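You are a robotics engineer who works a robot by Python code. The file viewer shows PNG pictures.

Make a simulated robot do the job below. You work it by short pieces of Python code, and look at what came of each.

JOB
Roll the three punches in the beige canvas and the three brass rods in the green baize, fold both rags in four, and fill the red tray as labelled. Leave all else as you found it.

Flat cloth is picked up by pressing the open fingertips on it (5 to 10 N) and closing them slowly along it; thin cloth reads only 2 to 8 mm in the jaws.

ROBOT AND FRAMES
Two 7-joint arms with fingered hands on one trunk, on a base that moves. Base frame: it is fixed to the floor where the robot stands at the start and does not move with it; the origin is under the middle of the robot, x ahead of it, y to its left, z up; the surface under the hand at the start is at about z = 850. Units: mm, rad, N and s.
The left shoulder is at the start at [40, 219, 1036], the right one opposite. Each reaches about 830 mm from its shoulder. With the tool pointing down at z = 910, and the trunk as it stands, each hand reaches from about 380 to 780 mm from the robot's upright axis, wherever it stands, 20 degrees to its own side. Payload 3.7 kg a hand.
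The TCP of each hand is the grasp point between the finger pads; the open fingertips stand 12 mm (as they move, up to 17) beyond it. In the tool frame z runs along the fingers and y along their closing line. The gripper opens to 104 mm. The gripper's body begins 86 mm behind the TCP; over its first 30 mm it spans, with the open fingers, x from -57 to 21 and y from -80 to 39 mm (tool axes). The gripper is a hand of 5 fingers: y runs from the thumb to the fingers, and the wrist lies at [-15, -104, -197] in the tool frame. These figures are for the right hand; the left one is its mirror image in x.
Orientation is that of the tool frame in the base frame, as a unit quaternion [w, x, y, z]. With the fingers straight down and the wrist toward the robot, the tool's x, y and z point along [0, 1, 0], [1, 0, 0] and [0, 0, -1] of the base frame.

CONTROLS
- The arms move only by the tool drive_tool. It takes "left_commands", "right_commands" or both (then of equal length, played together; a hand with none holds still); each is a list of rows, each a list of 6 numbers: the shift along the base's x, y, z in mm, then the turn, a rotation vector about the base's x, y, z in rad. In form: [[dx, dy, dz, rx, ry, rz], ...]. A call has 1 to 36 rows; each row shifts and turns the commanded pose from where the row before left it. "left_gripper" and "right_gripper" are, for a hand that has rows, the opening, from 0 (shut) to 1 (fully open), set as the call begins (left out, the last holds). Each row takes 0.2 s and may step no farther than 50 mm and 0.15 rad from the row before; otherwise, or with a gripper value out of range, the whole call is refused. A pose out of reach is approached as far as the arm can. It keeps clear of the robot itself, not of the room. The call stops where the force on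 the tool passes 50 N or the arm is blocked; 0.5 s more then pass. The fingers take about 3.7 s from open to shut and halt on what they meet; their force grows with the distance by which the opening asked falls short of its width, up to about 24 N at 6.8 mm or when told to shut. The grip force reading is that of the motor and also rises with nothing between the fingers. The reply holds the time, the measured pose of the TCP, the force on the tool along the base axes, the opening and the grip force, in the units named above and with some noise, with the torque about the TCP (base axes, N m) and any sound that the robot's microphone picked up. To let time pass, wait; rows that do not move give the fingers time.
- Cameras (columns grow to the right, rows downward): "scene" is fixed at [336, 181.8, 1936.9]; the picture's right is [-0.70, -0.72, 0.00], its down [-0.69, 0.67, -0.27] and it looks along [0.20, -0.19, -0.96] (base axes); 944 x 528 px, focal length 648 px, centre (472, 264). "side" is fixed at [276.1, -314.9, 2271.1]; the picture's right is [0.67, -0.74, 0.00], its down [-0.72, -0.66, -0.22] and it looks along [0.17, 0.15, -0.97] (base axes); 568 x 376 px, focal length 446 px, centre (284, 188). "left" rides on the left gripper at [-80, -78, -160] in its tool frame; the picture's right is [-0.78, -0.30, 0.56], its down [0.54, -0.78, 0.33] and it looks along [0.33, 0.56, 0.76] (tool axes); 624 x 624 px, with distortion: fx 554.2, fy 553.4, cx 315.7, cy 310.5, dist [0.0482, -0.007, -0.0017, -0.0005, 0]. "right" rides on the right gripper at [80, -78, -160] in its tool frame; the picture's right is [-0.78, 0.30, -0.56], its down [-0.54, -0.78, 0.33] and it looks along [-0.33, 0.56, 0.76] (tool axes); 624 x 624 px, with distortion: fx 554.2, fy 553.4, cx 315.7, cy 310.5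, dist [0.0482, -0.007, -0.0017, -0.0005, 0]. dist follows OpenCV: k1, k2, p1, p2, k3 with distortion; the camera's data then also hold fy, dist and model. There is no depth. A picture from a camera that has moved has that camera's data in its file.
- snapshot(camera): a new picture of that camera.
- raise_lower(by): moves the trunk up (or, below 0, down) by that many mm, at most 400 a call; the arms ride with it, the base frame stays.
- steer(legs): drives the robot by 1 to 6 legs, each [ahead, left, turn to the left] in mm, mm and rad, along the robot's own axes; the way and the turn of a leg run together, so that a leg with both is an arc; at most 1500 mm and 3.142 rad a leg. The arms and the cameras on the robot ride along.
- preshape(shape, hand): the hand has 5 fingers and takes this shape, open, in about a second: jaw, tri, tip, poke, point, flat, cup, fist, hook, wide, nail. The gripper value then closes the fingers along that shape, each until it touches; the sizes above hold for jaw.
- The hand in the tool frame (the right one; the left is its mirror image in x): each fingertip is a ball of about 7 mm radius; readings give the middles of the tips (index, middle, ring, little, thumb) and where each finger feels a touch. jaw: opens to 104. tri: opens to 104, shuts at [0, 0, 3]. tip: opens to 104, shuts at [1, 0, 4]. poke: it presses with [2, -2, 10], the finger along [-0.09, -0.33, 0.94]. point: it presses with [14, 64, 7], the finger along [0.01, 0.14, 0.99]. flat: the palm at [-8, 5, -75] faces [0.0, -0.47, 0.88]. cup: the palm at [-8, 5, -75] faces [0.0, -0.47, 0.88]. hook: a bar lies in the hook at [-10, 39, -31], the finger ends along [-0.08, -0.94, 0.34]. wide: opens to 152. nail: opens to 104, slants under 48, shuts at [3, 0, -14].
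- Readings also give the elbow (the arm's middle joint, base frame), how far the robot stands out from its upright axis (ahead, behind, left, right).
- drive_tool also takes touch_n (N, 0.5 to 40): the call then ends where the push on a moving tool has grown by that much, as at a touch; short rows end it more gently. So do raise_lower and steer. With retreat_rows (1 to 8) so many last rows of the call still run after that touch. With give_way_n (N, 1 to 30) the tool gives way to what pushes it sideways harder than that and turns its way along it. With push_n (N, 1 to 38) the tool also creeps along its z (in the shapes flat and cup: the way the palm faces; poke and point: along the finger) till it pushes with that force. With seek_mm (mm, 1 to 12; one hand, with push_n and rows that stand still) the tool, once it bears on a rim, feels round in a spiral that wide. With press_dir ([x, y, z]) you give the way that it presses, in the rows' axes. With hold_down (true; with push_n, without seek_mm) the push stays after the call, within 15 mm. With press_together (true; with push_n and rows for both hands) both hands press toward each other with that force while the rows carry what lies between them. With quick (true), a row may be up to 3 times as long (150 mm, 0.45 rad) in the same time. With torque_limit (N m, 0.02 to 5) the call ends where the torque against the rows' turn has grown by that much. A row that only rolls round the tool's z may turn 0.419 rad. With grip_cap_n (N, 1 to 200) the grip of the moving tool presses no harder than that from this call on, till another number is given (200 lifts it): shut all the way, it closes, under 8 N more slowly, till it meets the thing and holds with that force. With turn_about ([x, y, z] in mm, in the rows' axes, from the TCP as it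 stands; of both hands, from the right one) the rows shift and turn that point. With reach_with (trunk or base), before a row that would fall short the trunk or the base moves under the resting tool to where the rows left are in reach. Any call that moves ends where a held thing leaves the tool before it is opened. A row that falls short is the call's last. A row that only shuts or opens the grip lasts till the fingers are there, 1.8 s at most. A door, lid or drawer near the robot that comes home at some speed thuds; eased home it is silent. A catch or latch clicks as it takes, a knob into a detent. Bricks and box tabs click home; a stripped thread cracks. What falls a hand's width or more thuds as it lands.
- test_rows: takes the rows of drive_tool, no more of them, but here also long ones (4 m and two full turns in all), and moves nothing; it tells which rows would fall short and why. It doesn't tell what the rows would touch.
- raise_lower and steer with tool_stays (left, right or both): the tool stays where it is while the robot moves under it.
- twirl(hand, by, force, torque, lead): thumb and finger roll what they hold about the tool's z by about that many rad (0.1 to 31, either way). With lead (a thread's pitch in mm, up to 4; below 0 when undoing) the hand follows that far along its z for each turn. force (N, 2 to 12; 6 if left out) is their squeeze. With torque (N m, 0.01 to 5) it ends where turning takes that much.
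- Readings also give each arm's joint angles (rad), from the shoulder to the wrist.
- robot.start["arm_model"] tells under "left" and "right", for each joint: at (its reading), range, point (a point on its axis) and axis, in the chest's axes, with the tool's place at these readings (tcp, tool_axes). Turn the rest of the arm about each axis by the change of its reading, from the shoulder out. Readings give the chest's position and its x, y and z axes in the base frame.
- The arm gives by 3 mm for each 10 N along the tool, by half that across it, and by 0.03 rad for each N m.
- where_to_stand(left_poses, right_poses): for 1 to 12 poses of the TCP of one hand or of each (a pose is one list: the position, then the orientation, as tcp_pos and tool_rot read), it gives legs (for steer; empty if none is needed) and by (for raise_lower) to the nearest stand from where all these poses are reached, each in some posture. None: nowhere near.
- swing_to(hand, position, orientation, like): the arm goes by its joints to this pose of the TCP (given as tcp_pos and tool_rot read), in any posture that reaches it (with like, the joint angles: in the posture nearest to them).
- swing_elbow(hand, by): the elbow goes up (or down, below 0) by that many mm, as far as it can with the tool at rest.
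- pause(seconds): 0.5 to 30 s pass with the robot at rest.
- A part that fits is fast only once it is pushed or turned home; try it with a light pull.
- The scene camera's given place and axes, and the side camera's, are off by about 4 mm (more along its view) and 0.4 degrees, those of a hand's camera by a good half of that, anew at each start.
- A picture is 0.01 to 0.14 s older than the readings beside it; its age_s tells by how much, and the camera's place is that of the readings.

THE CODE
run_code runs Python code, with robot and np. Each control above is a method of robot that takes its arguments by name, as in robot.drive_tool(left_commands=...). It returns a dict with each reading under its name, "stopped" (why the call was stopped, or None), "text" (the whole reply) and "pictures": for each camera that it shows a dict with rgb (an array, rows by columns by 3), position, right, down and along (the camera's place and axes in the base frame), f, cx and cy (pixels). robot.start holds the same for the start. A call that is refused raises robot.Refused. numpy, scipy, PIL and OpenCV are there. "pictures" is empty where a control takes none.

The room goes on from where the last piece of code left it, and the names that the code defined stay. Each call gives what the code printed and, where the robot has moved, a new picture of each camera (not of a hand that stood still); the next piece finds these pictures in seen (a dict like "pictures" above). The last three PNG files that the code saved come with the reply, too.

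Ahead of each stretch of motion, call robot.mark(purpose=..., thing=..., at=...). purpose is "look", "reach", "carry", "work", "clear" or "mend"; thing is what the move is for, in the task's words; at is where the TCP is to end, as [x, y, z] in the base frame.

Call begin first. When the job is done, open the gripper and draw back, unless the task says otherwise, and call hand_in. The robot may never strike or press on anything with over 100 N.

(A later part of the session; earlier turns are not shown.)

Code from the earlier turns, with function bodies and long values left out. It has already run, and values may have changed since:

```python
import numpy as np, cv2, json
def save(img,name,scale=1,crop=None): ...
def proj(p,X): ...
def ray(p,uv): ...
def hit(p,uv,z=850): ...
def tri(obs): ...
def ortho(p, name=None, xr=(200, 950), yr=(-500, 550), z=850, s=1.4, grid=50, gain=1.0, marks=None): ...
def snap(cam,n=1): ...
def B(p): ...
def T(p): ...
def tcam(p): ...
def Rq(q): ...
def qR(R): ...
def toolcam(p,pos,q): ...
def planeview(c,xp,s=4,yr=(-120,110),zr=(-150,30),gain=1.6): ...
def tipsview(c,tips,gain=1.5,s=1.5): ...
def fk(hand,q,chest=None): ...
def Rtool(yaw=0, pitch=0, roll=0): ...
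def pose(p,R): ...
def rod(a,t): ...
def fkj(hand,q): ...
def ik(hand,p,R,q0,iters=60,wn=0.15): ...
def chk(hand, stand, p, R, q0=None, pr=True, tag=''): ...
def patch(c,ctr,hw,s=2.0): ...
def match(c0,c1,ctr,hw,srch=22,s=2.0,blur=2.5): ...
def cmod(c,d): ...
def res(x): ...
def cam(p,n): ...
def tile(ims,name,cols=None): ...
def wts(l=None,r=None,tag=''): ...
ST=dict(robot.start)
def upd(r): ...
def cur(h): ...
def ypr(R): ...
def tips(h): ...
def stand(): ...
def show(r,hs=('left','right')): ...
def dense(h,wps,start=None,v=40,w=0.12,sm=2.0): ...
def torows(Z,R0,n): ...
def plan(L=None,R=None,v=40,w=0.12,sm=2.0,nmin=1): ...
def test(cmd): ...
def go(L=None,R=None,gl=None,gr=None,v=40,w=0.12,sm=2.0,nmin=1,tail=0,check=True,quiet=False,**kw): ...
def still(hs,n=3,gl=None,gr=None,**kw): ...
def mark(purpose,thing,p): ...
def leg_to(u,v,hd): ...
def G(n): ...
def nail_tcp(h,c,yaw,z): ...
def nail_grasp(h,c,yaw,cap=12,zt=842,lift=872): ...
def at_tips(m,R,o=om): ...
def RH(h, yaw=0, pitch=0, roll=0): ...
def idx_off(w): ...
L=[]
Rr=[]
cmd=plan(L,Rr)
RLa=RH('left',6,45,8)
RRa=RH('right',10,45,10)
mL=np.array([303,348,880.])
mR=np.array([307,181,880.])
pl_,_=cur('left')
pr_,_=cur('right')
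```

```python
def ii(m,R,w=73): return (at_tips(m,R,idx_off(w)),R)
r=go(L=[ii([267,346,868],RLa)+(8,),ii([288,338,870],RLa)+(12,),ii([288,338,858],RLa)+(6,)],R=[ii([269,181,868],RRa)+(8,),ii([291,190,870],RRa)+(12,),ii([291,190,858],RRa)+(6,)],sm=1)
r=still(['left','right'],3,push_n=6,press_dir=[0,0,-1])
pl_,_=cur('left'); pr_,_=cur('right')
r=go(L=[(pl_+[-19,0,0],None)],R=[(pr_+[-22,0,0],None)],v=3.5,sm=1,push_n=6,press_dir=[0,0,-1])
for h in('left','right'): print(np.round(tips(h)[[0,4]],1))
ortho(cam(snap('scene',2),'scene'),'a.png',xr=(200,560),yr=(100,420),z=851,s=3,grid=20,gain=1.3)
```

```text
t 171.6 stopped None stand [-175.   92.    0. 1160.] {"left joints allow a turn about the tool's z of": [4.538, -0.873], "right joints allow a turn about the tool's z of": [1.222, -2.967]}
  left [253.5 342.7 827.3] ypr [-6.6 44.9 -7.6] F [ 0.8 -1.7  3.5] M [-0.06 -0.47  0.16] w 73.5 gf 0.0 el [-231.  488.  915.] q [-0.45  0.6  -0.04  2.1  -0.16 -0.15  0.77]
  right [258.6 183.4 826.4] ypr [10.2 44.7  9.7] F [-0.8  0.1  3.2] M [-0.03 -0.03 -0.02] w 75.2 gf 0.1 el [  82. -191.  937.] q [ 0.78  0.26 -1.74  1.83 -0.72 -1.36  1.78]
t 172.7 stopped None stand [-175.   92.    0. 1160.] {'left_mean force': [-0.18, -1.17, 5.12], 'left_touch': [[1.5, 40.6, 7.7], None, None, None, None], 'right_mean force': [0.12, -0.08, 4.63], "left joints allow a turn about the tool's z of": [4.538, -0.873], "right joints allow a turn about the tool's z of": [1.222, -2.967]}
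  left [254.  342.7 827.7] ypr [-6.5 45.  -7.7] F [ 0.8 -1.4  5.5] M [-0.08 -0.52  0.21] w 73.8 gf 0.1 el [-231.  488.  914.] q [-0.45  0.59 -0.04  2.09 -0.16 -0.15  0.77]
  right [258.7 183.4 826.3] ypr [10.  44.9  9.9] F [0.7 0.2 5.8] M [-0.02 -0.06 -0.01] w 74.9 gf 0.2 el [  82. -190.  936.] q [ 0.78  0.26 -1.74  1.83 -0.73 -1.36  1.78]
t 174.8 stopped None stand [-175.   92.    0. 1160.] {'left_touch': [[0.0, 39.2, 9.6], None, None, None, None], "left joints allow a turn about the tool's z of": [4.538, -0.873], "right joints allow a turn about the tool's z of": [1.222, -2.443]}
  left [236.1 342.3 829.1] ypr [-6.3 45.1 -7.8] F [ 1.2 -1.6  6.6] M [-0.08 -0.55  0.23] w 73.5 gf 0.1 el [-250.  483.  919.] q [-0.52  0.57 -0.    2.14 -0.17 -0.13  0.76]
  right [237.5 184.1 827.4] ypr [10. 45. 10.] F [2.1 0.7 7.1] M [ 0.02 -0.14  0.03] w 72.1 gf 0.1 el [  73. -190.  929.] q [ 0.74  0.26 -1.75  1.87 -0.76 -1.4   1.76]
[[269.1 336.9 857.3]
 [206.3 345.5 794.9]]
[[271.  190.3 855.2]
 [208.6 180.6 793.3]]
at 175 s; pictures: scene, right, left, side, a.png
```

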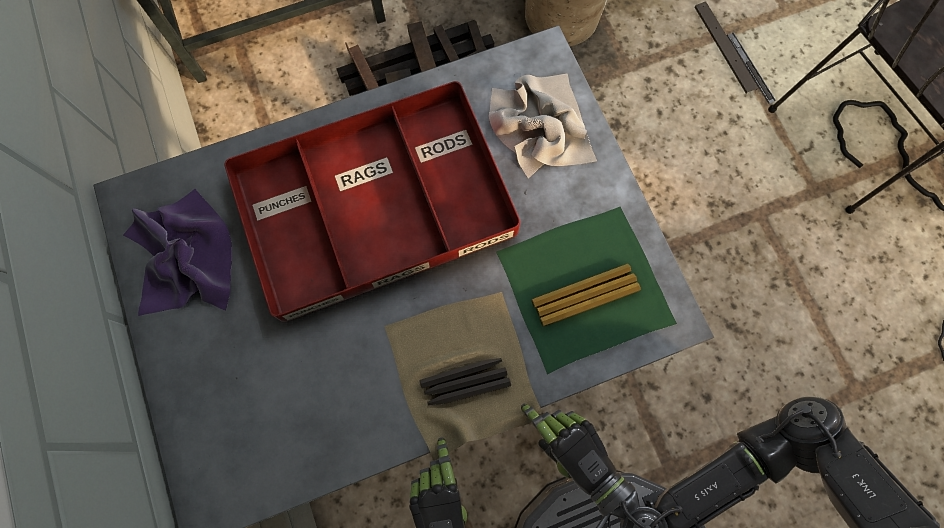

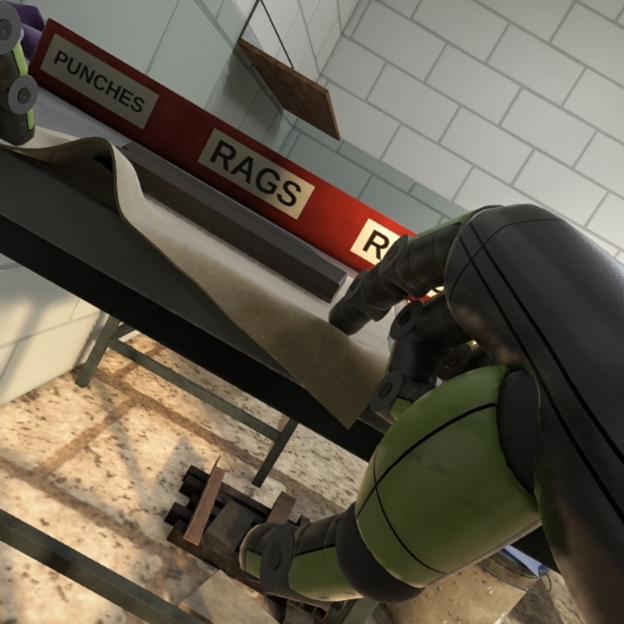

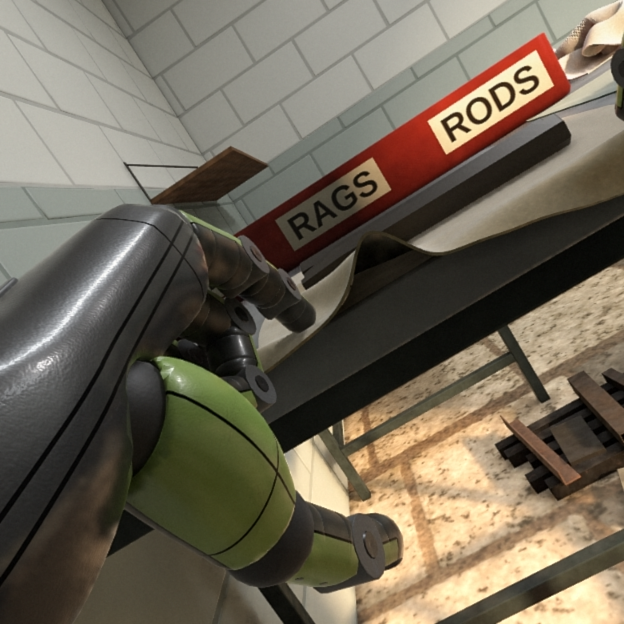

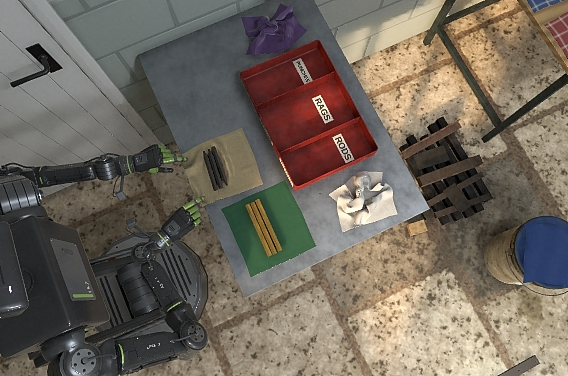

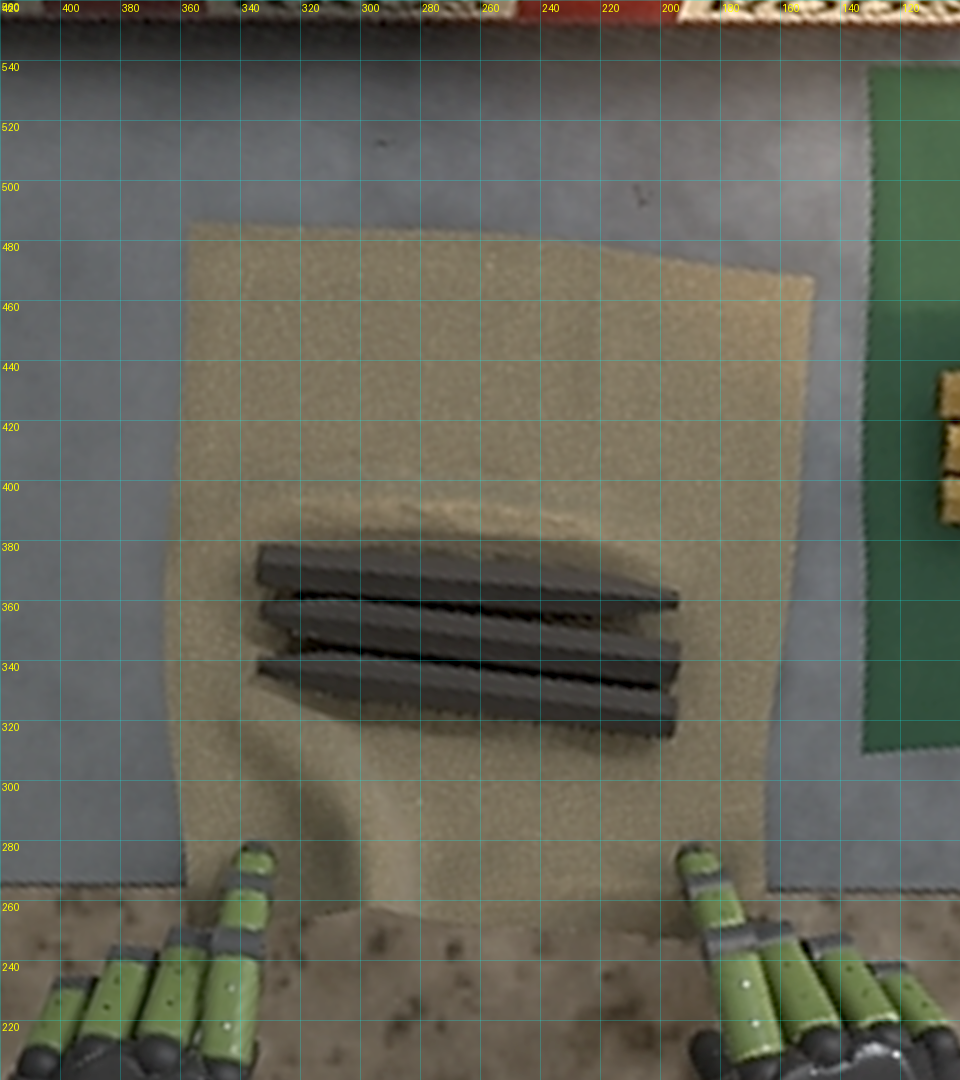

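```python
mark('mend','beige canvas',[236,354,830])
r=go(L=[ii([269,339,872],RLa)+(8,),ii([289,343,874],RLa)+(12,),ii([289,343,860],RLa)+(6,)],sm=1)
r=still(['left'],3,push_n=2.5,press_dir=[0,0,-1])
pl_,_=cur('left')
r=go(L=[(pl_+[-20,8,0],None)],v=3.5,sm=1,push_n=2.5,press_dir=[0,0,-1])
for h in('left','right'): print(np.round(tips(h)[[0,4]],1))
ortho(cam(snap('scene',2),'scene'),'a.png',xr=(200,560),yr=(100,420),z=851,s=3,grid=20,gain=1.3)
save(snap('right')['rgb'],'b.png',1.5)
```

```text
t 176.8 stopped None stand [-175.   92.    0. 1160.] {"left joints allow a turn about the tool's z of": [4.538, -0.873]}
  left [253.7 347.  827.8] ypr [-6.2 44.3 -8.2] F [-0.3 -1.5  0.7] M [-0.04 -0.4   0.22] w 73.8 gf 0.0 el [-231.  493.  918.] q [-0.45  0.61 -0.03  2.1  -0.13 -0.15  0.77]
t 177.9 stopped None stand [-175.   92.    0. 1160.] {'left_mean force': [-0.56, -1.36, 2.2], 'right_mean force': [1.29, 0.11, 7.71], "left joints allow a turn about the tool's z of": [4.538, -0.873]}
  left [254.2 347.2 828. ] ypr [-6.3 44.6 -8.2] F [ 0.2 -1.5  3.3] M [-0.06 -0.47  0.19] w 73.1 gf 0.1 el [-230.  493.  918.] q [-0.45  0.61 -0.03  2.09 -0.13 -0.14  0.77]
t 179.7 stopped None stand [-175.   92.    0. 1160.] {"left joints allow a turn about the tool's z of": [4.363, -0.873]}
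  left [235.  354.7 830. ] ypr [-6.  44.2 -8. ] F [ 1.4 -2.4  2.3] M [-0.05 -0.48  0.14] w 70.7 gf 0.1 el [-250.  494.  928.] q [-0.54  0.61  0.02  2.13 -0.13 -0.13  0.77]
[[268.  351.  857.4]
 [204.6 357.9 796.3]]
[[270.5 190.8 855.4]
 [208.2 180.8 793.4]]
at 180 s; pictures: scene, left, side, a.png, b.png
```

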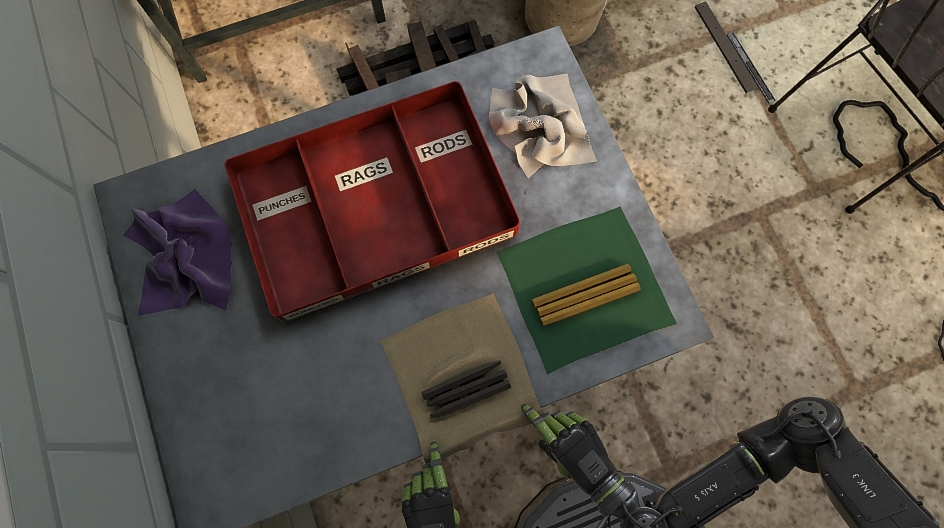

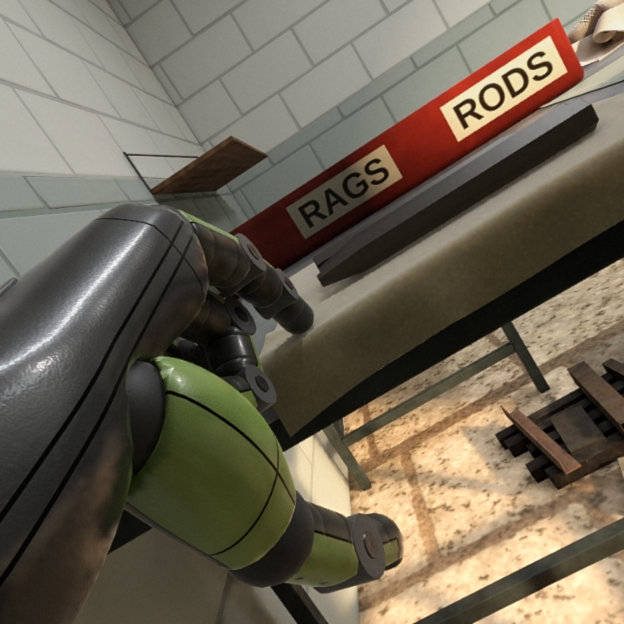

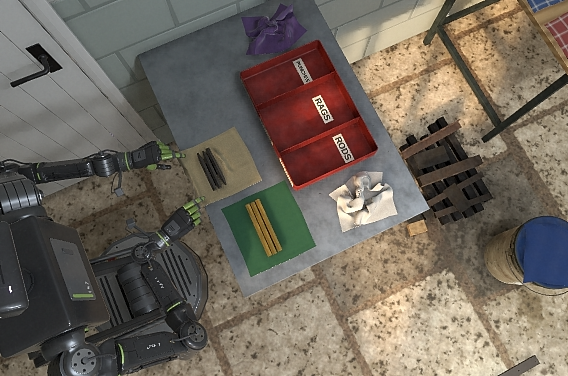

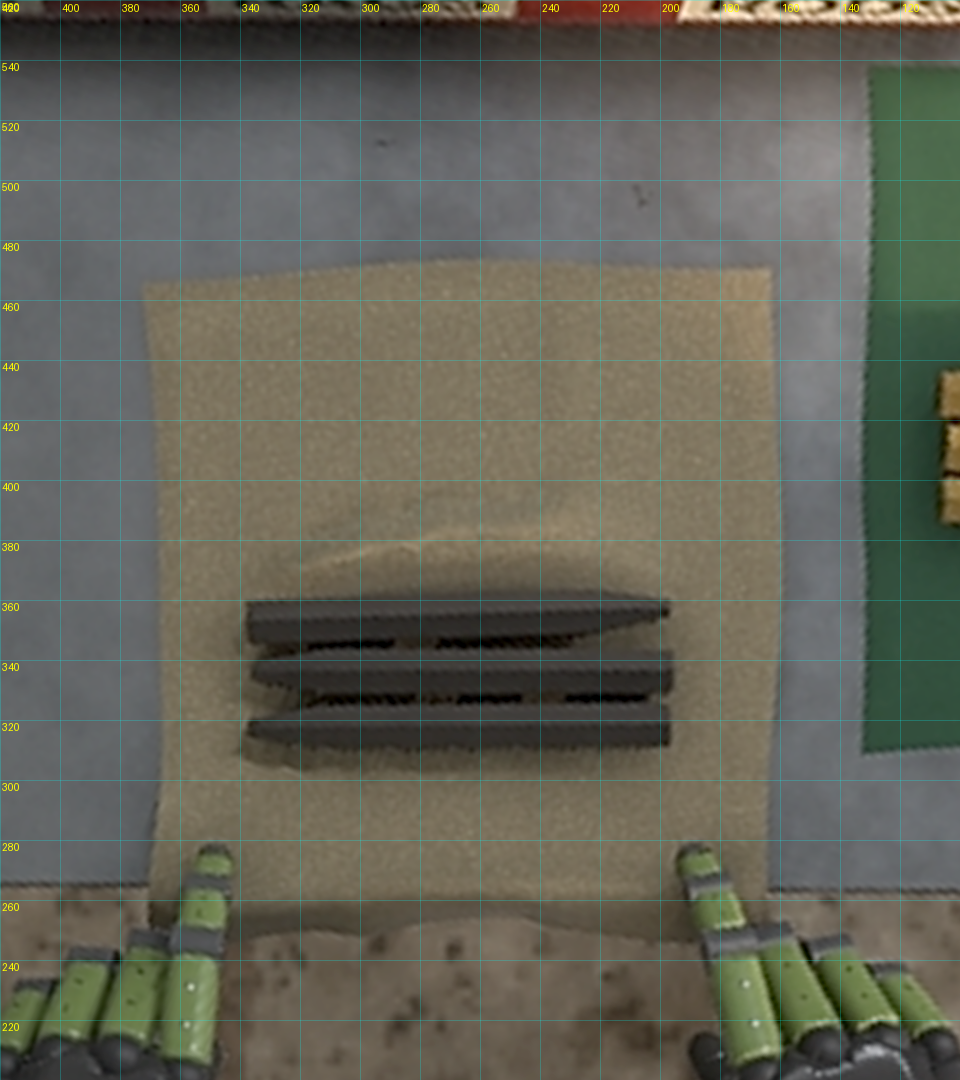

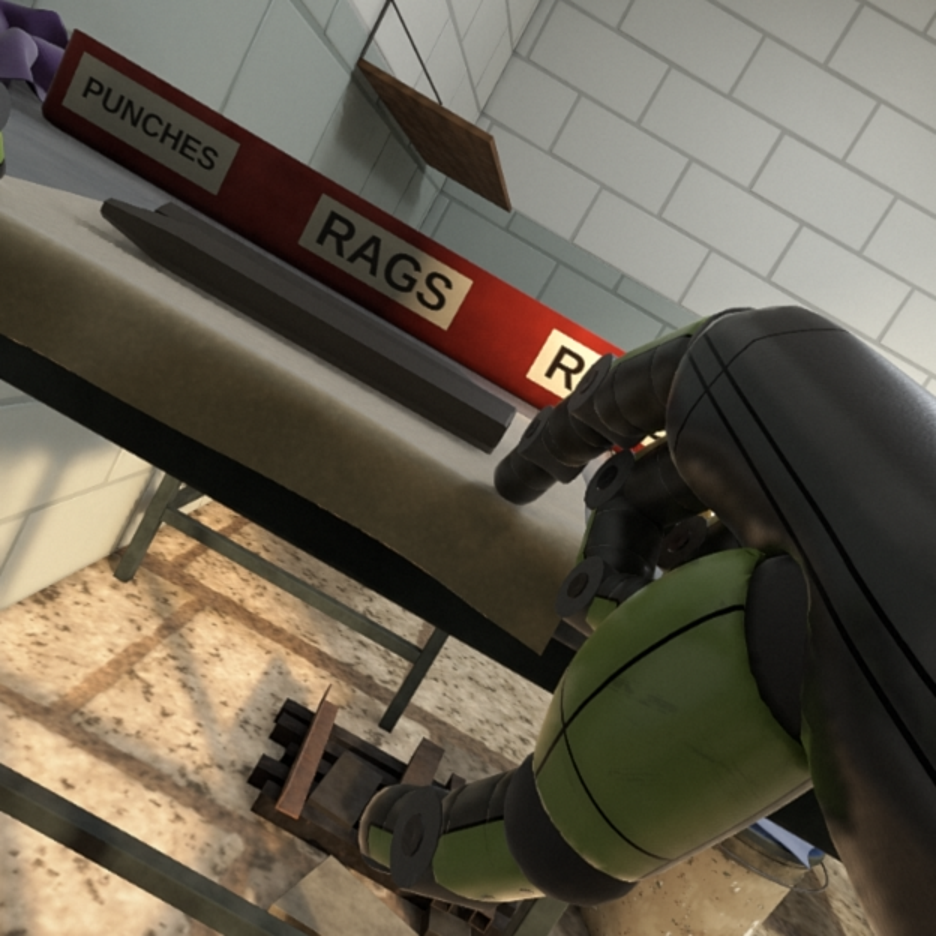

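```python
def th_off(w): return np.array([0,-(w/2+8),2.7])
def tt(m,R,w): return (at_tips(m,R,th_off(w)),R)
RLb=RH('left',5,58,8); RRb=RH('right',8,58,8)
mark('reach','beige canvas',[250,268,852])
r=go(L=[ii([266,351,868],RLa,72)+(8,),tt([232,351,805],RLb,54),tt([251,350,812],RLb,50)+(7,)],R=[ii([268,191,868],RRa,72)+(8,),tt([233,186,805],RRb,54),tt([252,186,812],RRb,50)+(7,)],gl=0.48,gr=0.48,v=12,w=0.07,sm=1.5)
for h in('left','right'): print(np.round(tips(h)[[0,4]],1))
```

```text
t 182.8 stopped None stand [-175.   92.    0. 1159.] {"left joints allow a turn about the tool's z of": [4.014, -0.698], "right joints allow a turn about the tool's z of": [1.047, -2.618]}
  left [265.8 350.3 837.3] ypr [-5.2 57.5 -8.1] F [-0.2 -1.3 -2.5] M [-0.08 -0.38  0.28] w 49.7 gf 0.1 el [-239.  437.  887.] q [-0.43  0.4   0.05  1.97 -0.22  0.16  0.68]
  right [266.8 187.5 838.2] ypr [ 7.5 57.   8.3] F [-0.5 -0.3  0.3] M [-0.01  0.03  0.02] w 49.7 gf 0.1 el [  74. -171.  924.] q [ 0.74  0.2  -1.78  1.7  -0.97 -1.45  1.84]
[[286.1 347.8 862.4]
 [251.4 351.7 808.7]]
[[286.8 190.5 862.4]
 [251.  186.1 809.5]]
at 183 s; pictures: scene, right, left, side
```

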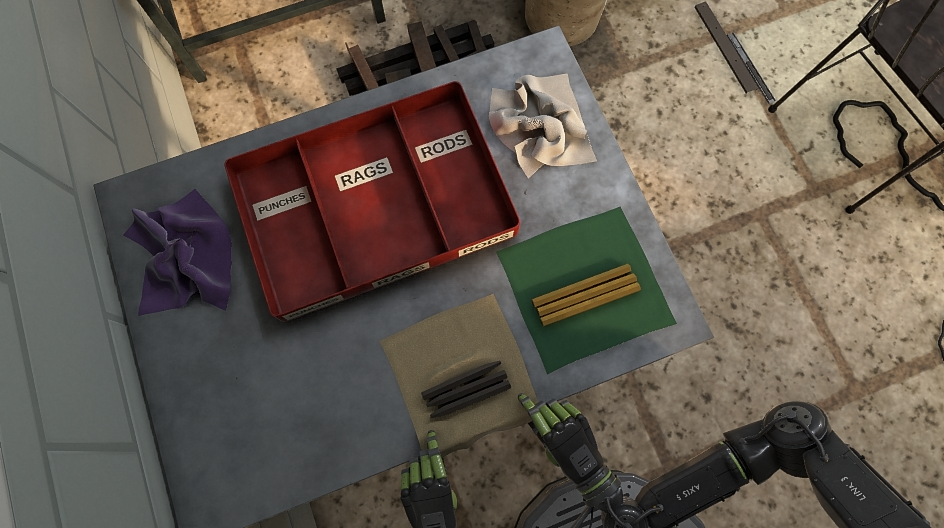

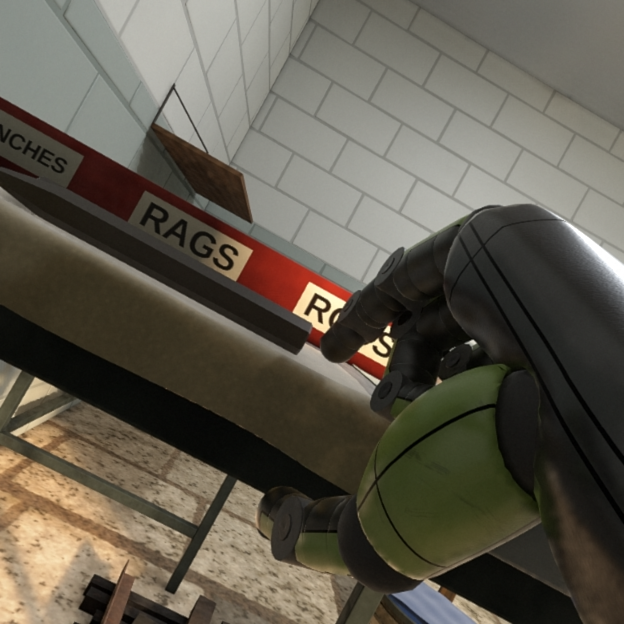

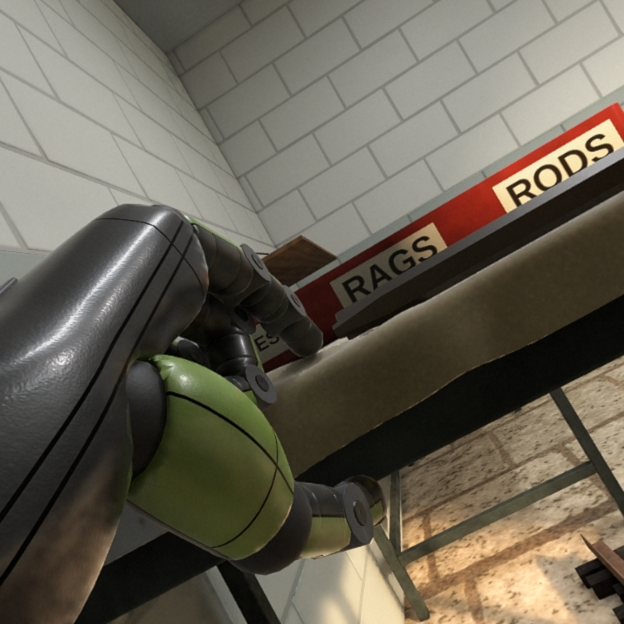

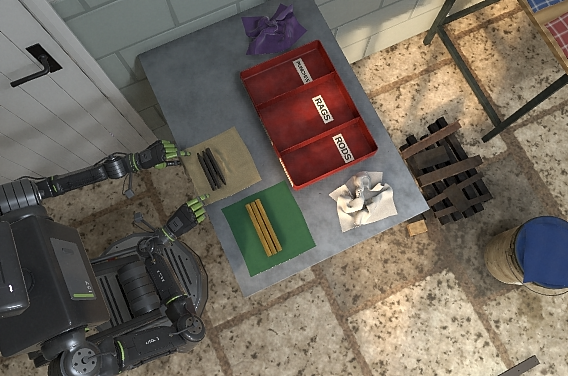

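```python
r=go(L=[tt([253,350,822],RLb,40),tt([250,350,838],RLb,24)],R=[tt([254,186,822],RRb,40),tt([251,186,838],RRb,24)],gl=0.23,gr=0.23,v=4,sm=0.6,touch_n=8)
for h in('left','right'): print(np.round(tips(h)[[0,4]],1))
ortho(cam(snap('scene',2),'scene'),'a.png',xr=(200,400),yr=(130,400),z=851,s=4,grid=20,gain=1.3)
```

```text
t 184.4 stopped stopped in row 6 (left hand): the held thing left the tool; the commanded pose is now the measured one stand [-175.   92.    0. 1159.] {"left joints allow a turn about the tool's z of": [4.014, -0.698], "right joints allow a turn about the tool's z of": [1.047, -2.618], 'stopped in row 6 (left hand)': 'the held thing left the tool; the commanded pose is now the measured one'}
  left [258.9 349.8 856.7] ypr [-4.9 58.1 -7.8] F [-0.1 -1.3 -2.7] M [-0.1  -0.39  0.29] w 23.8 gf 0.0 el [-248.  438.  891.] q [-0.47  0.41  0.07  2.04 -0.21  0.12  0.68]
  right [259.1 186.2 856.9] ypr [ 8.1 58.2  7.6] F [-0.1 -0.4  0. ] M [ 0.   -0.01  0.05] w 15.7 gf 1.3 el [  75. -173.  925.] q [ 0.74  0.21 -1.77  1.77 -0.99 -1.48  1.78]
[[271.6 348.  870.8]
 [251.3 350.  839.4]]
[[266.7 189.3 864.4]
 [253.4 186.  844.6]]
at 185 s; pictures: scene, right, left, side, a.png
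```

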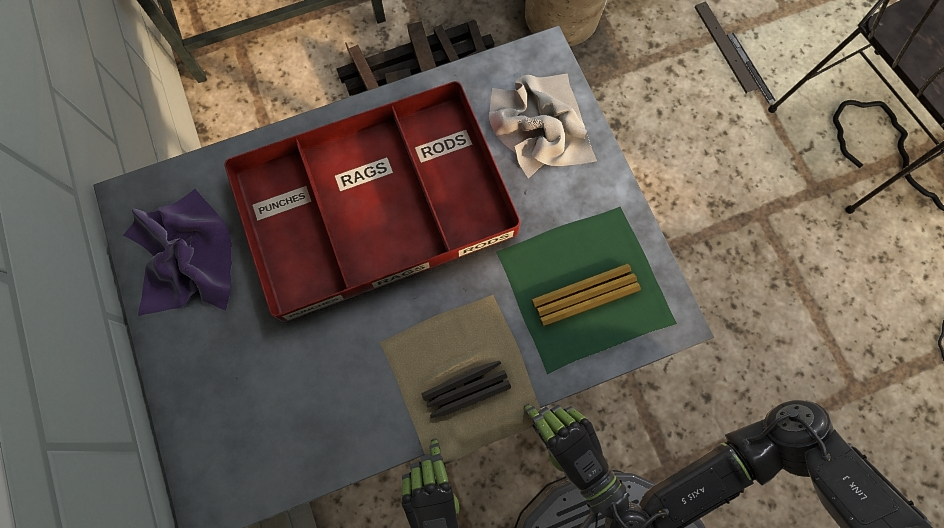

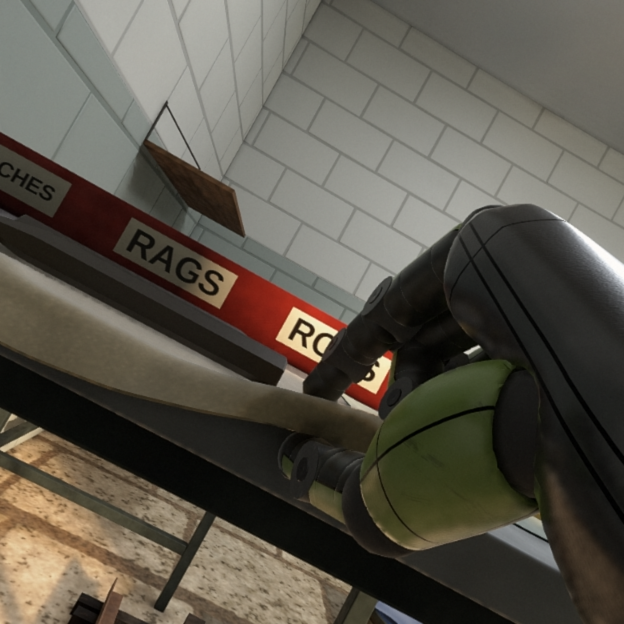

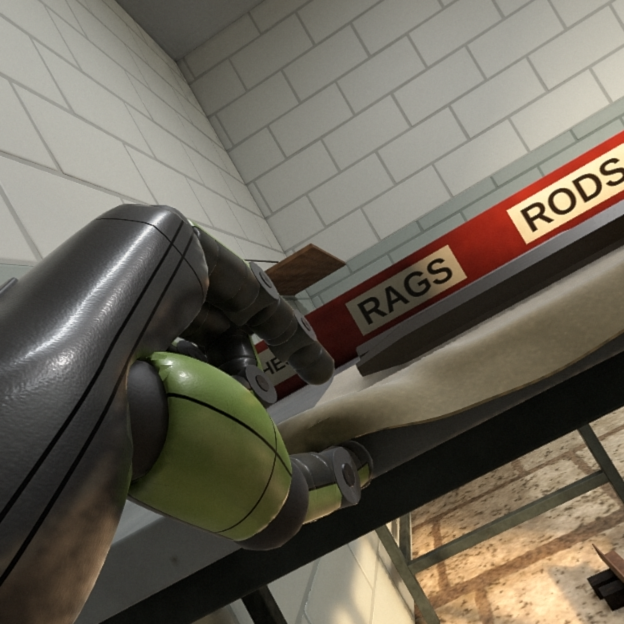

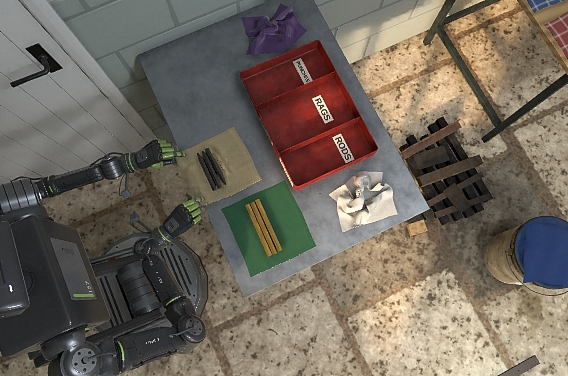

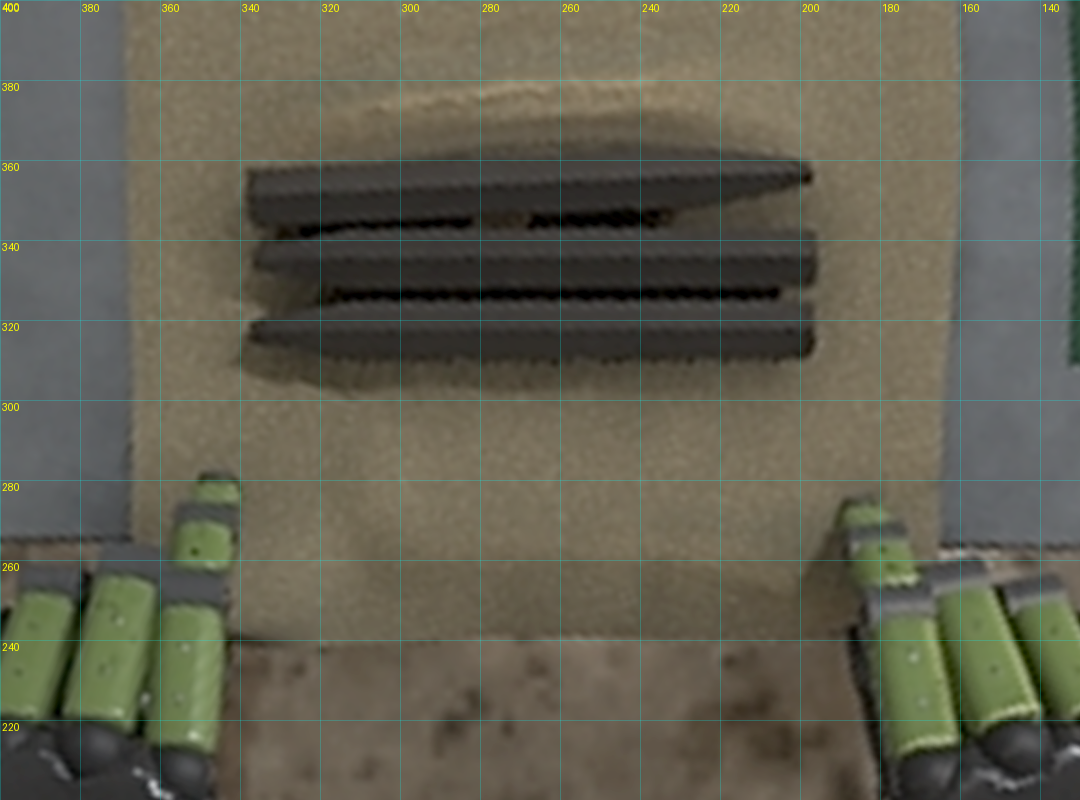

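```python
pl_,_=cur('left'); pr_,_=cur('right')
r=go(L=[(pl_+[-2,0,1],None)],R=[(pr_+[-2,0,1],None)],gl=0.0,gr=0.0,grip_cap_n=15,sm=0,nmin=2,tail=6,check=False)
for h in('left','right'): print(np.round(tips(h)[[0,4]],1))
mark('work','beige canvas',[352,268,880])
def pm(m,R): return (at_tips(m,R,np.array([0,-0.7,3.5])),R)
r=go(L=[pm([266,349,880],RH('left',5,48,8)),pm([285,349,900],RH('left',6,32,9))],R=[pm([266,187,880],RH('right',8,48,8)),pm([285,187,900],RH('right',9,32,9))],v=10,w=0.08,sm=1)
ortho(cam(snap('scene',2),'scene'),'a.png',xr=(200,500),yr=(130,400),z=860,s=3.5,grid=20,gain=1.3)
```

```text
t 187.0 stopped None stand [-175.   92.    0. 1159.] {'left_mean force': [-0.98, -1.12, -2.8], 'left_touch': [None, None, None, None, [1.6, -5.2, 9.5]], 'right_mean force': [-0.7, 0.1, 0.23], 'right_touch': [None, None, None, None, [-2.0, -5.0, 10.1]], "left joints allow a turn about the tool's z of": [4.014, -0.698], "right joints allow a turn about the tool's z of": [1.047, -2.618]}
  left [256.4 349.8 858.2] ypr [-4.9 58.1 -7.8] F [-0.4 -1.5 -2.9] M [-0.1  -0.43  0.29] w 0.0 gf 9.4 el [-250.  438.  892.] q [-0.48  0.41  0.07  2.05 -0.21  0.12  0.68]
  right [256.8 186.1 857.7] ypr [ 8.2 58.2  7.5] F [-0.8 -0.2  0. ] M [ 0.   -0.01  0.04] w 0.0 gf 4.9 el [  74. -174.  925.] q [ 0.74  0.21 -1.77  1.78 -0.99 -1.48  1.78]
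[[262.6 346.9 860.8]
 [255.1 348.9 848.1]]
[[262.1 189.5 859.3]
 [255.5 186.5 847.9]]
t 189.0 stopped None stand [-175.   92.    0. 1160.] {"left joints allow a turn about the tool's z of": [0.524, -1.745], "right joints allow a turn about the tool's z of": [1.047, -2.967]}
  left [284.8 349.5 902.3] ypr [-5.7 32.2 -9.3] F [-0.4 -0.7 -1.9] M [-0.05 -0.26  0.13] w 0.0 gf 6.5 el [-146.  574.  982.] q [-0.17  0.99 -0.13  2.27  0.26 -0.63  0.86]
  right [284.6 186.7 903.2] ypr [ 8.9 32.   9.2] F [-0.4 -0.4 -0.1] M [ 0.03 -0.03  0.04] w 0.0 gf 6.3 el [ 110. -180.  965.] q [ 0.89  0.23 -1.46  1.99 -0.24 -1.45  1.45]
at 189 s; pictures: scene, right, left, side, a.png
```

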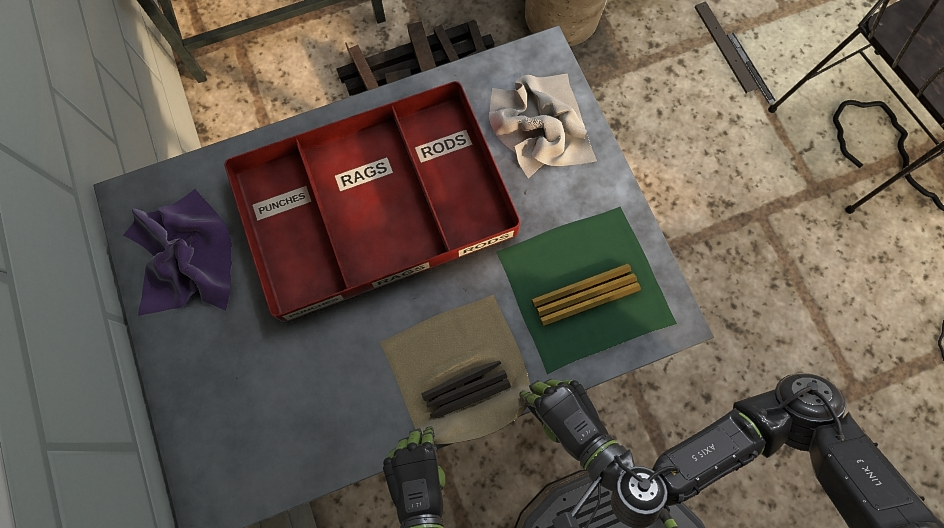

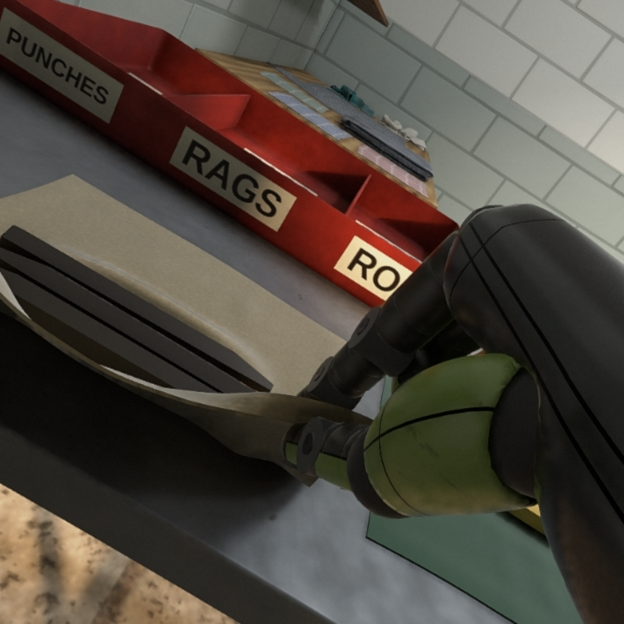

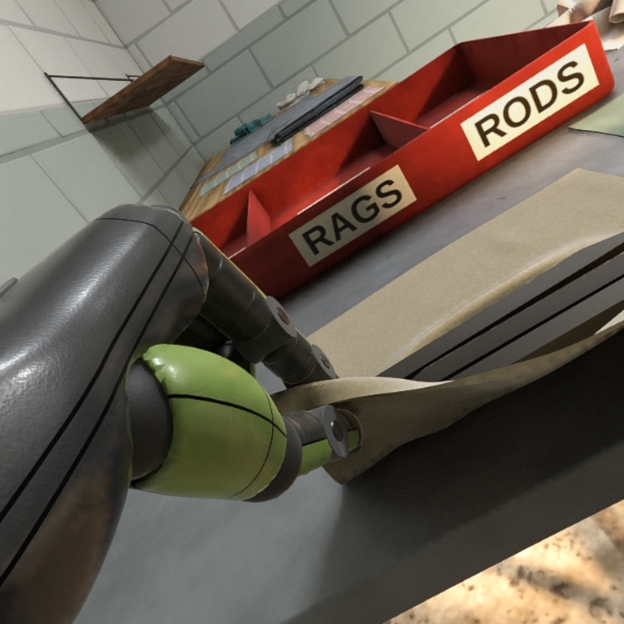

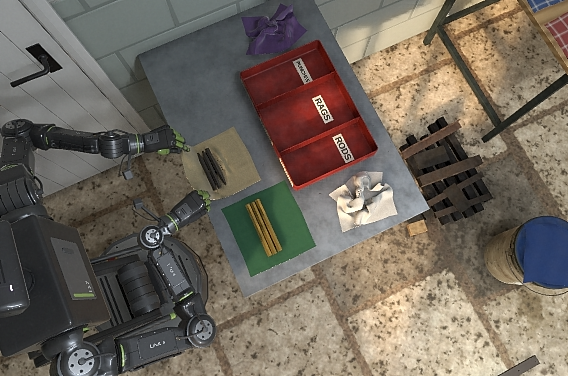

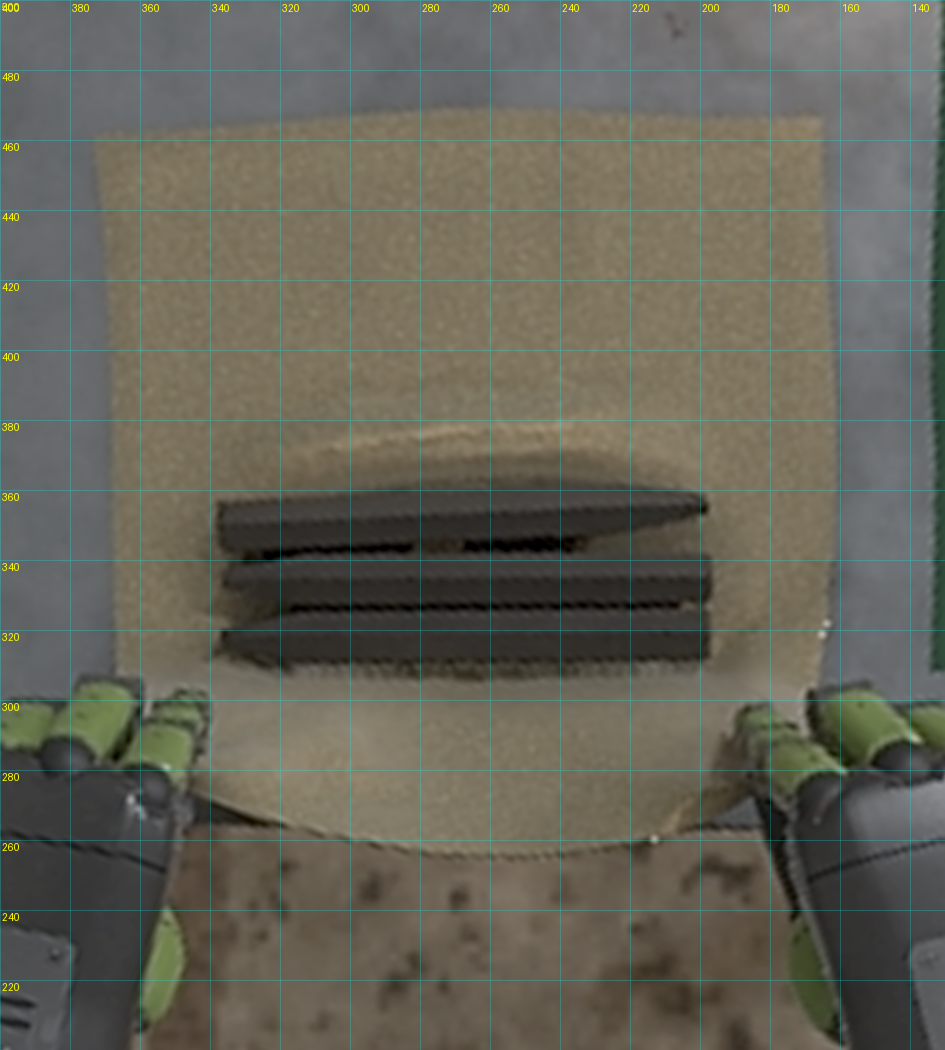

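```python
r=go(L=[pm([305,351,910],RH('left',6,18,10)),pm([330,352,907],RH('left',7,2,12)),pm([350,352,892],RH('left',7,-12,13)),pm([360,352,876],RH('left',7,-18,13))],
     R=[pm([306,185,910],RH('right',9,18,10)),pm([332,184,907],RH('right',9,2,12)),pm([352,184,892],RH('right',9,-12,13)),pm([362,184,876],RH('right',9,-18,13))],v=10,w=0.08,sm=1.5)
ortho(cam(snap('scene',2),'scene'),'a.png',xr=(200,500),yr=(130,400),z=860,s=3.5,grid=20,gain=1.3)
```

```text
t 192.2 stopped None stand [-175.   92.    0. 1160.] {"left joints allow a turn about the tool's z of": [1.396, -2.094], "right joints allow a turn about the tool's z of": [0.873, -1.396]}
  left [361.9 351.9 879.1] ypr [ -7.5 -18.1 -13. ] F [-0.7  0.4  0.6] M [-0.09 -0.02 -0.01] w 0.0 gf 7.0 el [  62.  516. 1017.] q [ 0.87  0.74 -0.66  1.48  1.09 -1.49  0.41]
  right [363.5 183.5 879.4] ypr [  9.2 -17.8  13. ] F [-0.8  0.2  0. ] M [ 0.02 -0.11 -0.04] w 0.0 gf 6.5 el [ 156. -112. 1032.] q [ 1.13  0.01 -1.06  1.19  0.82 -1.45  0.92]
at 192 s; pictures: scene, right, left, side, a.png
```

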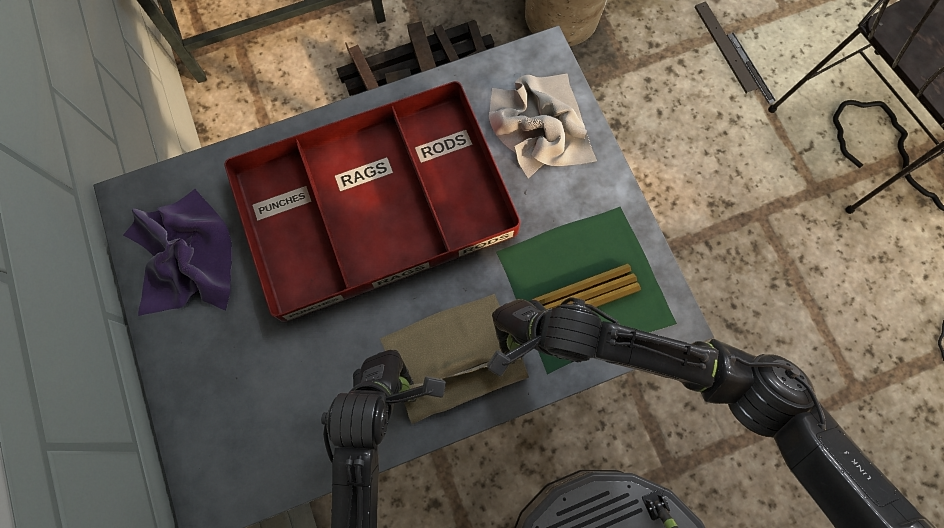

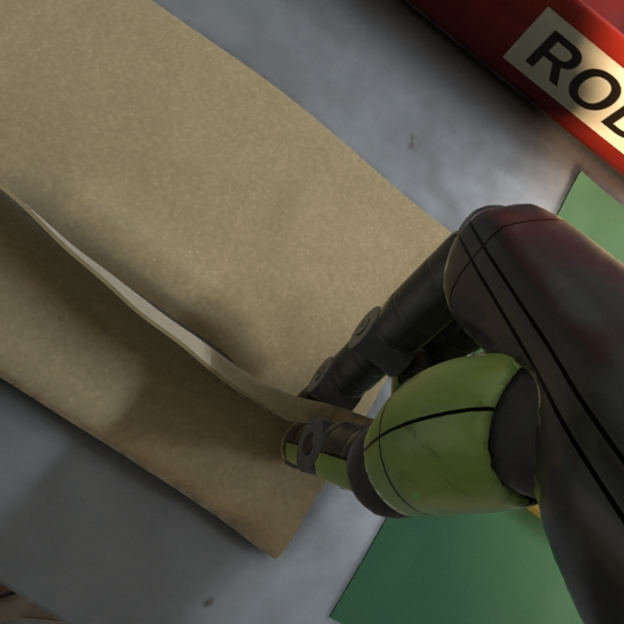

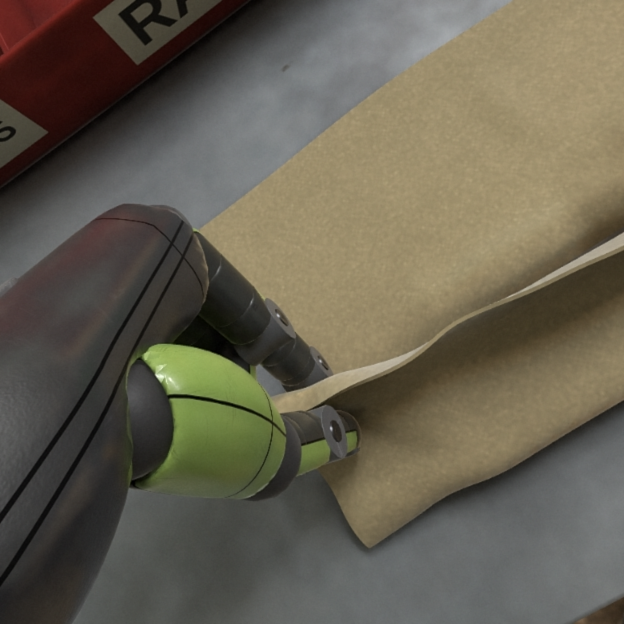

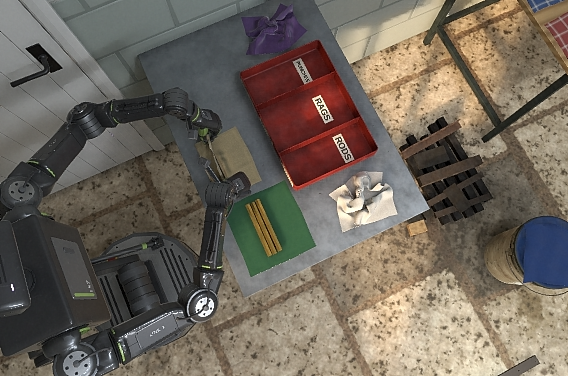

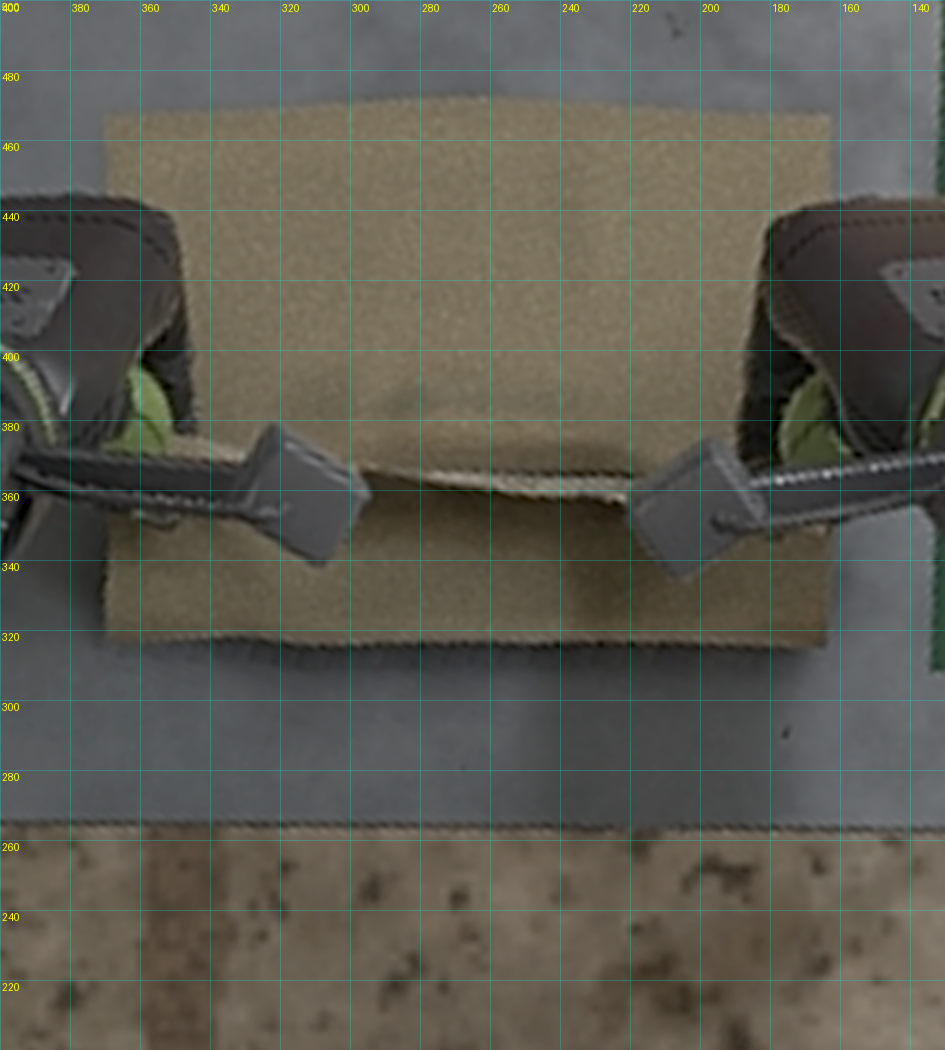

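```python
for h in('left','right'): print(np.round(tips(h)[[0,4]],1))
r=go(L=[tt([358,352,876],RH('left',7,-12,13),30),tt([368,352,868],RH('left',7,-6,13),34)],R=[tt([360,184,876],RH('right',9,-12,13),30),tt([370,184,868],RH('right',9,-6,13),34)],gl=0.33,gr=0.33,v=4,w=0.05,sm=1)
for h in('left','right'): print(np.round(tips(h)[[0,4]],1))
ortho(cam(snap('scene',2),'scene'),'a.png',xr=(260,500),yr=(130,400),z=860,s=3.5,grid=20,gain=1.3)
```

```text
[[364.3 348.4 874.4]
 [352.6 353.7 877.4]]
[[366.  186.9 874.5]
 [354.1 182.  878.2]]
t 194.8 stopped None stand [-175.   92.    0. 1160.] {"left joints allow a turn about the tool's z of": [1.396, -2.269], "right joints allow a turn about the tool's z of": [1.047, -1.396]}
  left [393.4 350.  868.5] ypr [ -7.   -6.4 -13.2] F [-0.3  0.5  0.2] M [-0.03 -0.04  0.  ] w 34.6 gf 0.0 el [  48.  517. 1002.] q [ 0.79  0.74 -0.62  1.51  1.01 -1.27  0.38]
  right [395.7 186.5 867.3] ypr [ 8.9 -6.5 12.9] F [-0.2 -0.3  0. ] M [ 0.04 -0.04  0.01] w 32.9 gf 0.0 el [ 153. -122. 1024.] q [ 1.1   0.04 -1.12  1.22  0.69 -1.26  0.96]
[[416.7 346.9 862.2]
 [366.2 352.4 868.4]]
[[420.7 191.3 860.2]
 [370.6 183.3 867.7]]
at 195 s; pictures: scene, right, left, side, a.png
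```

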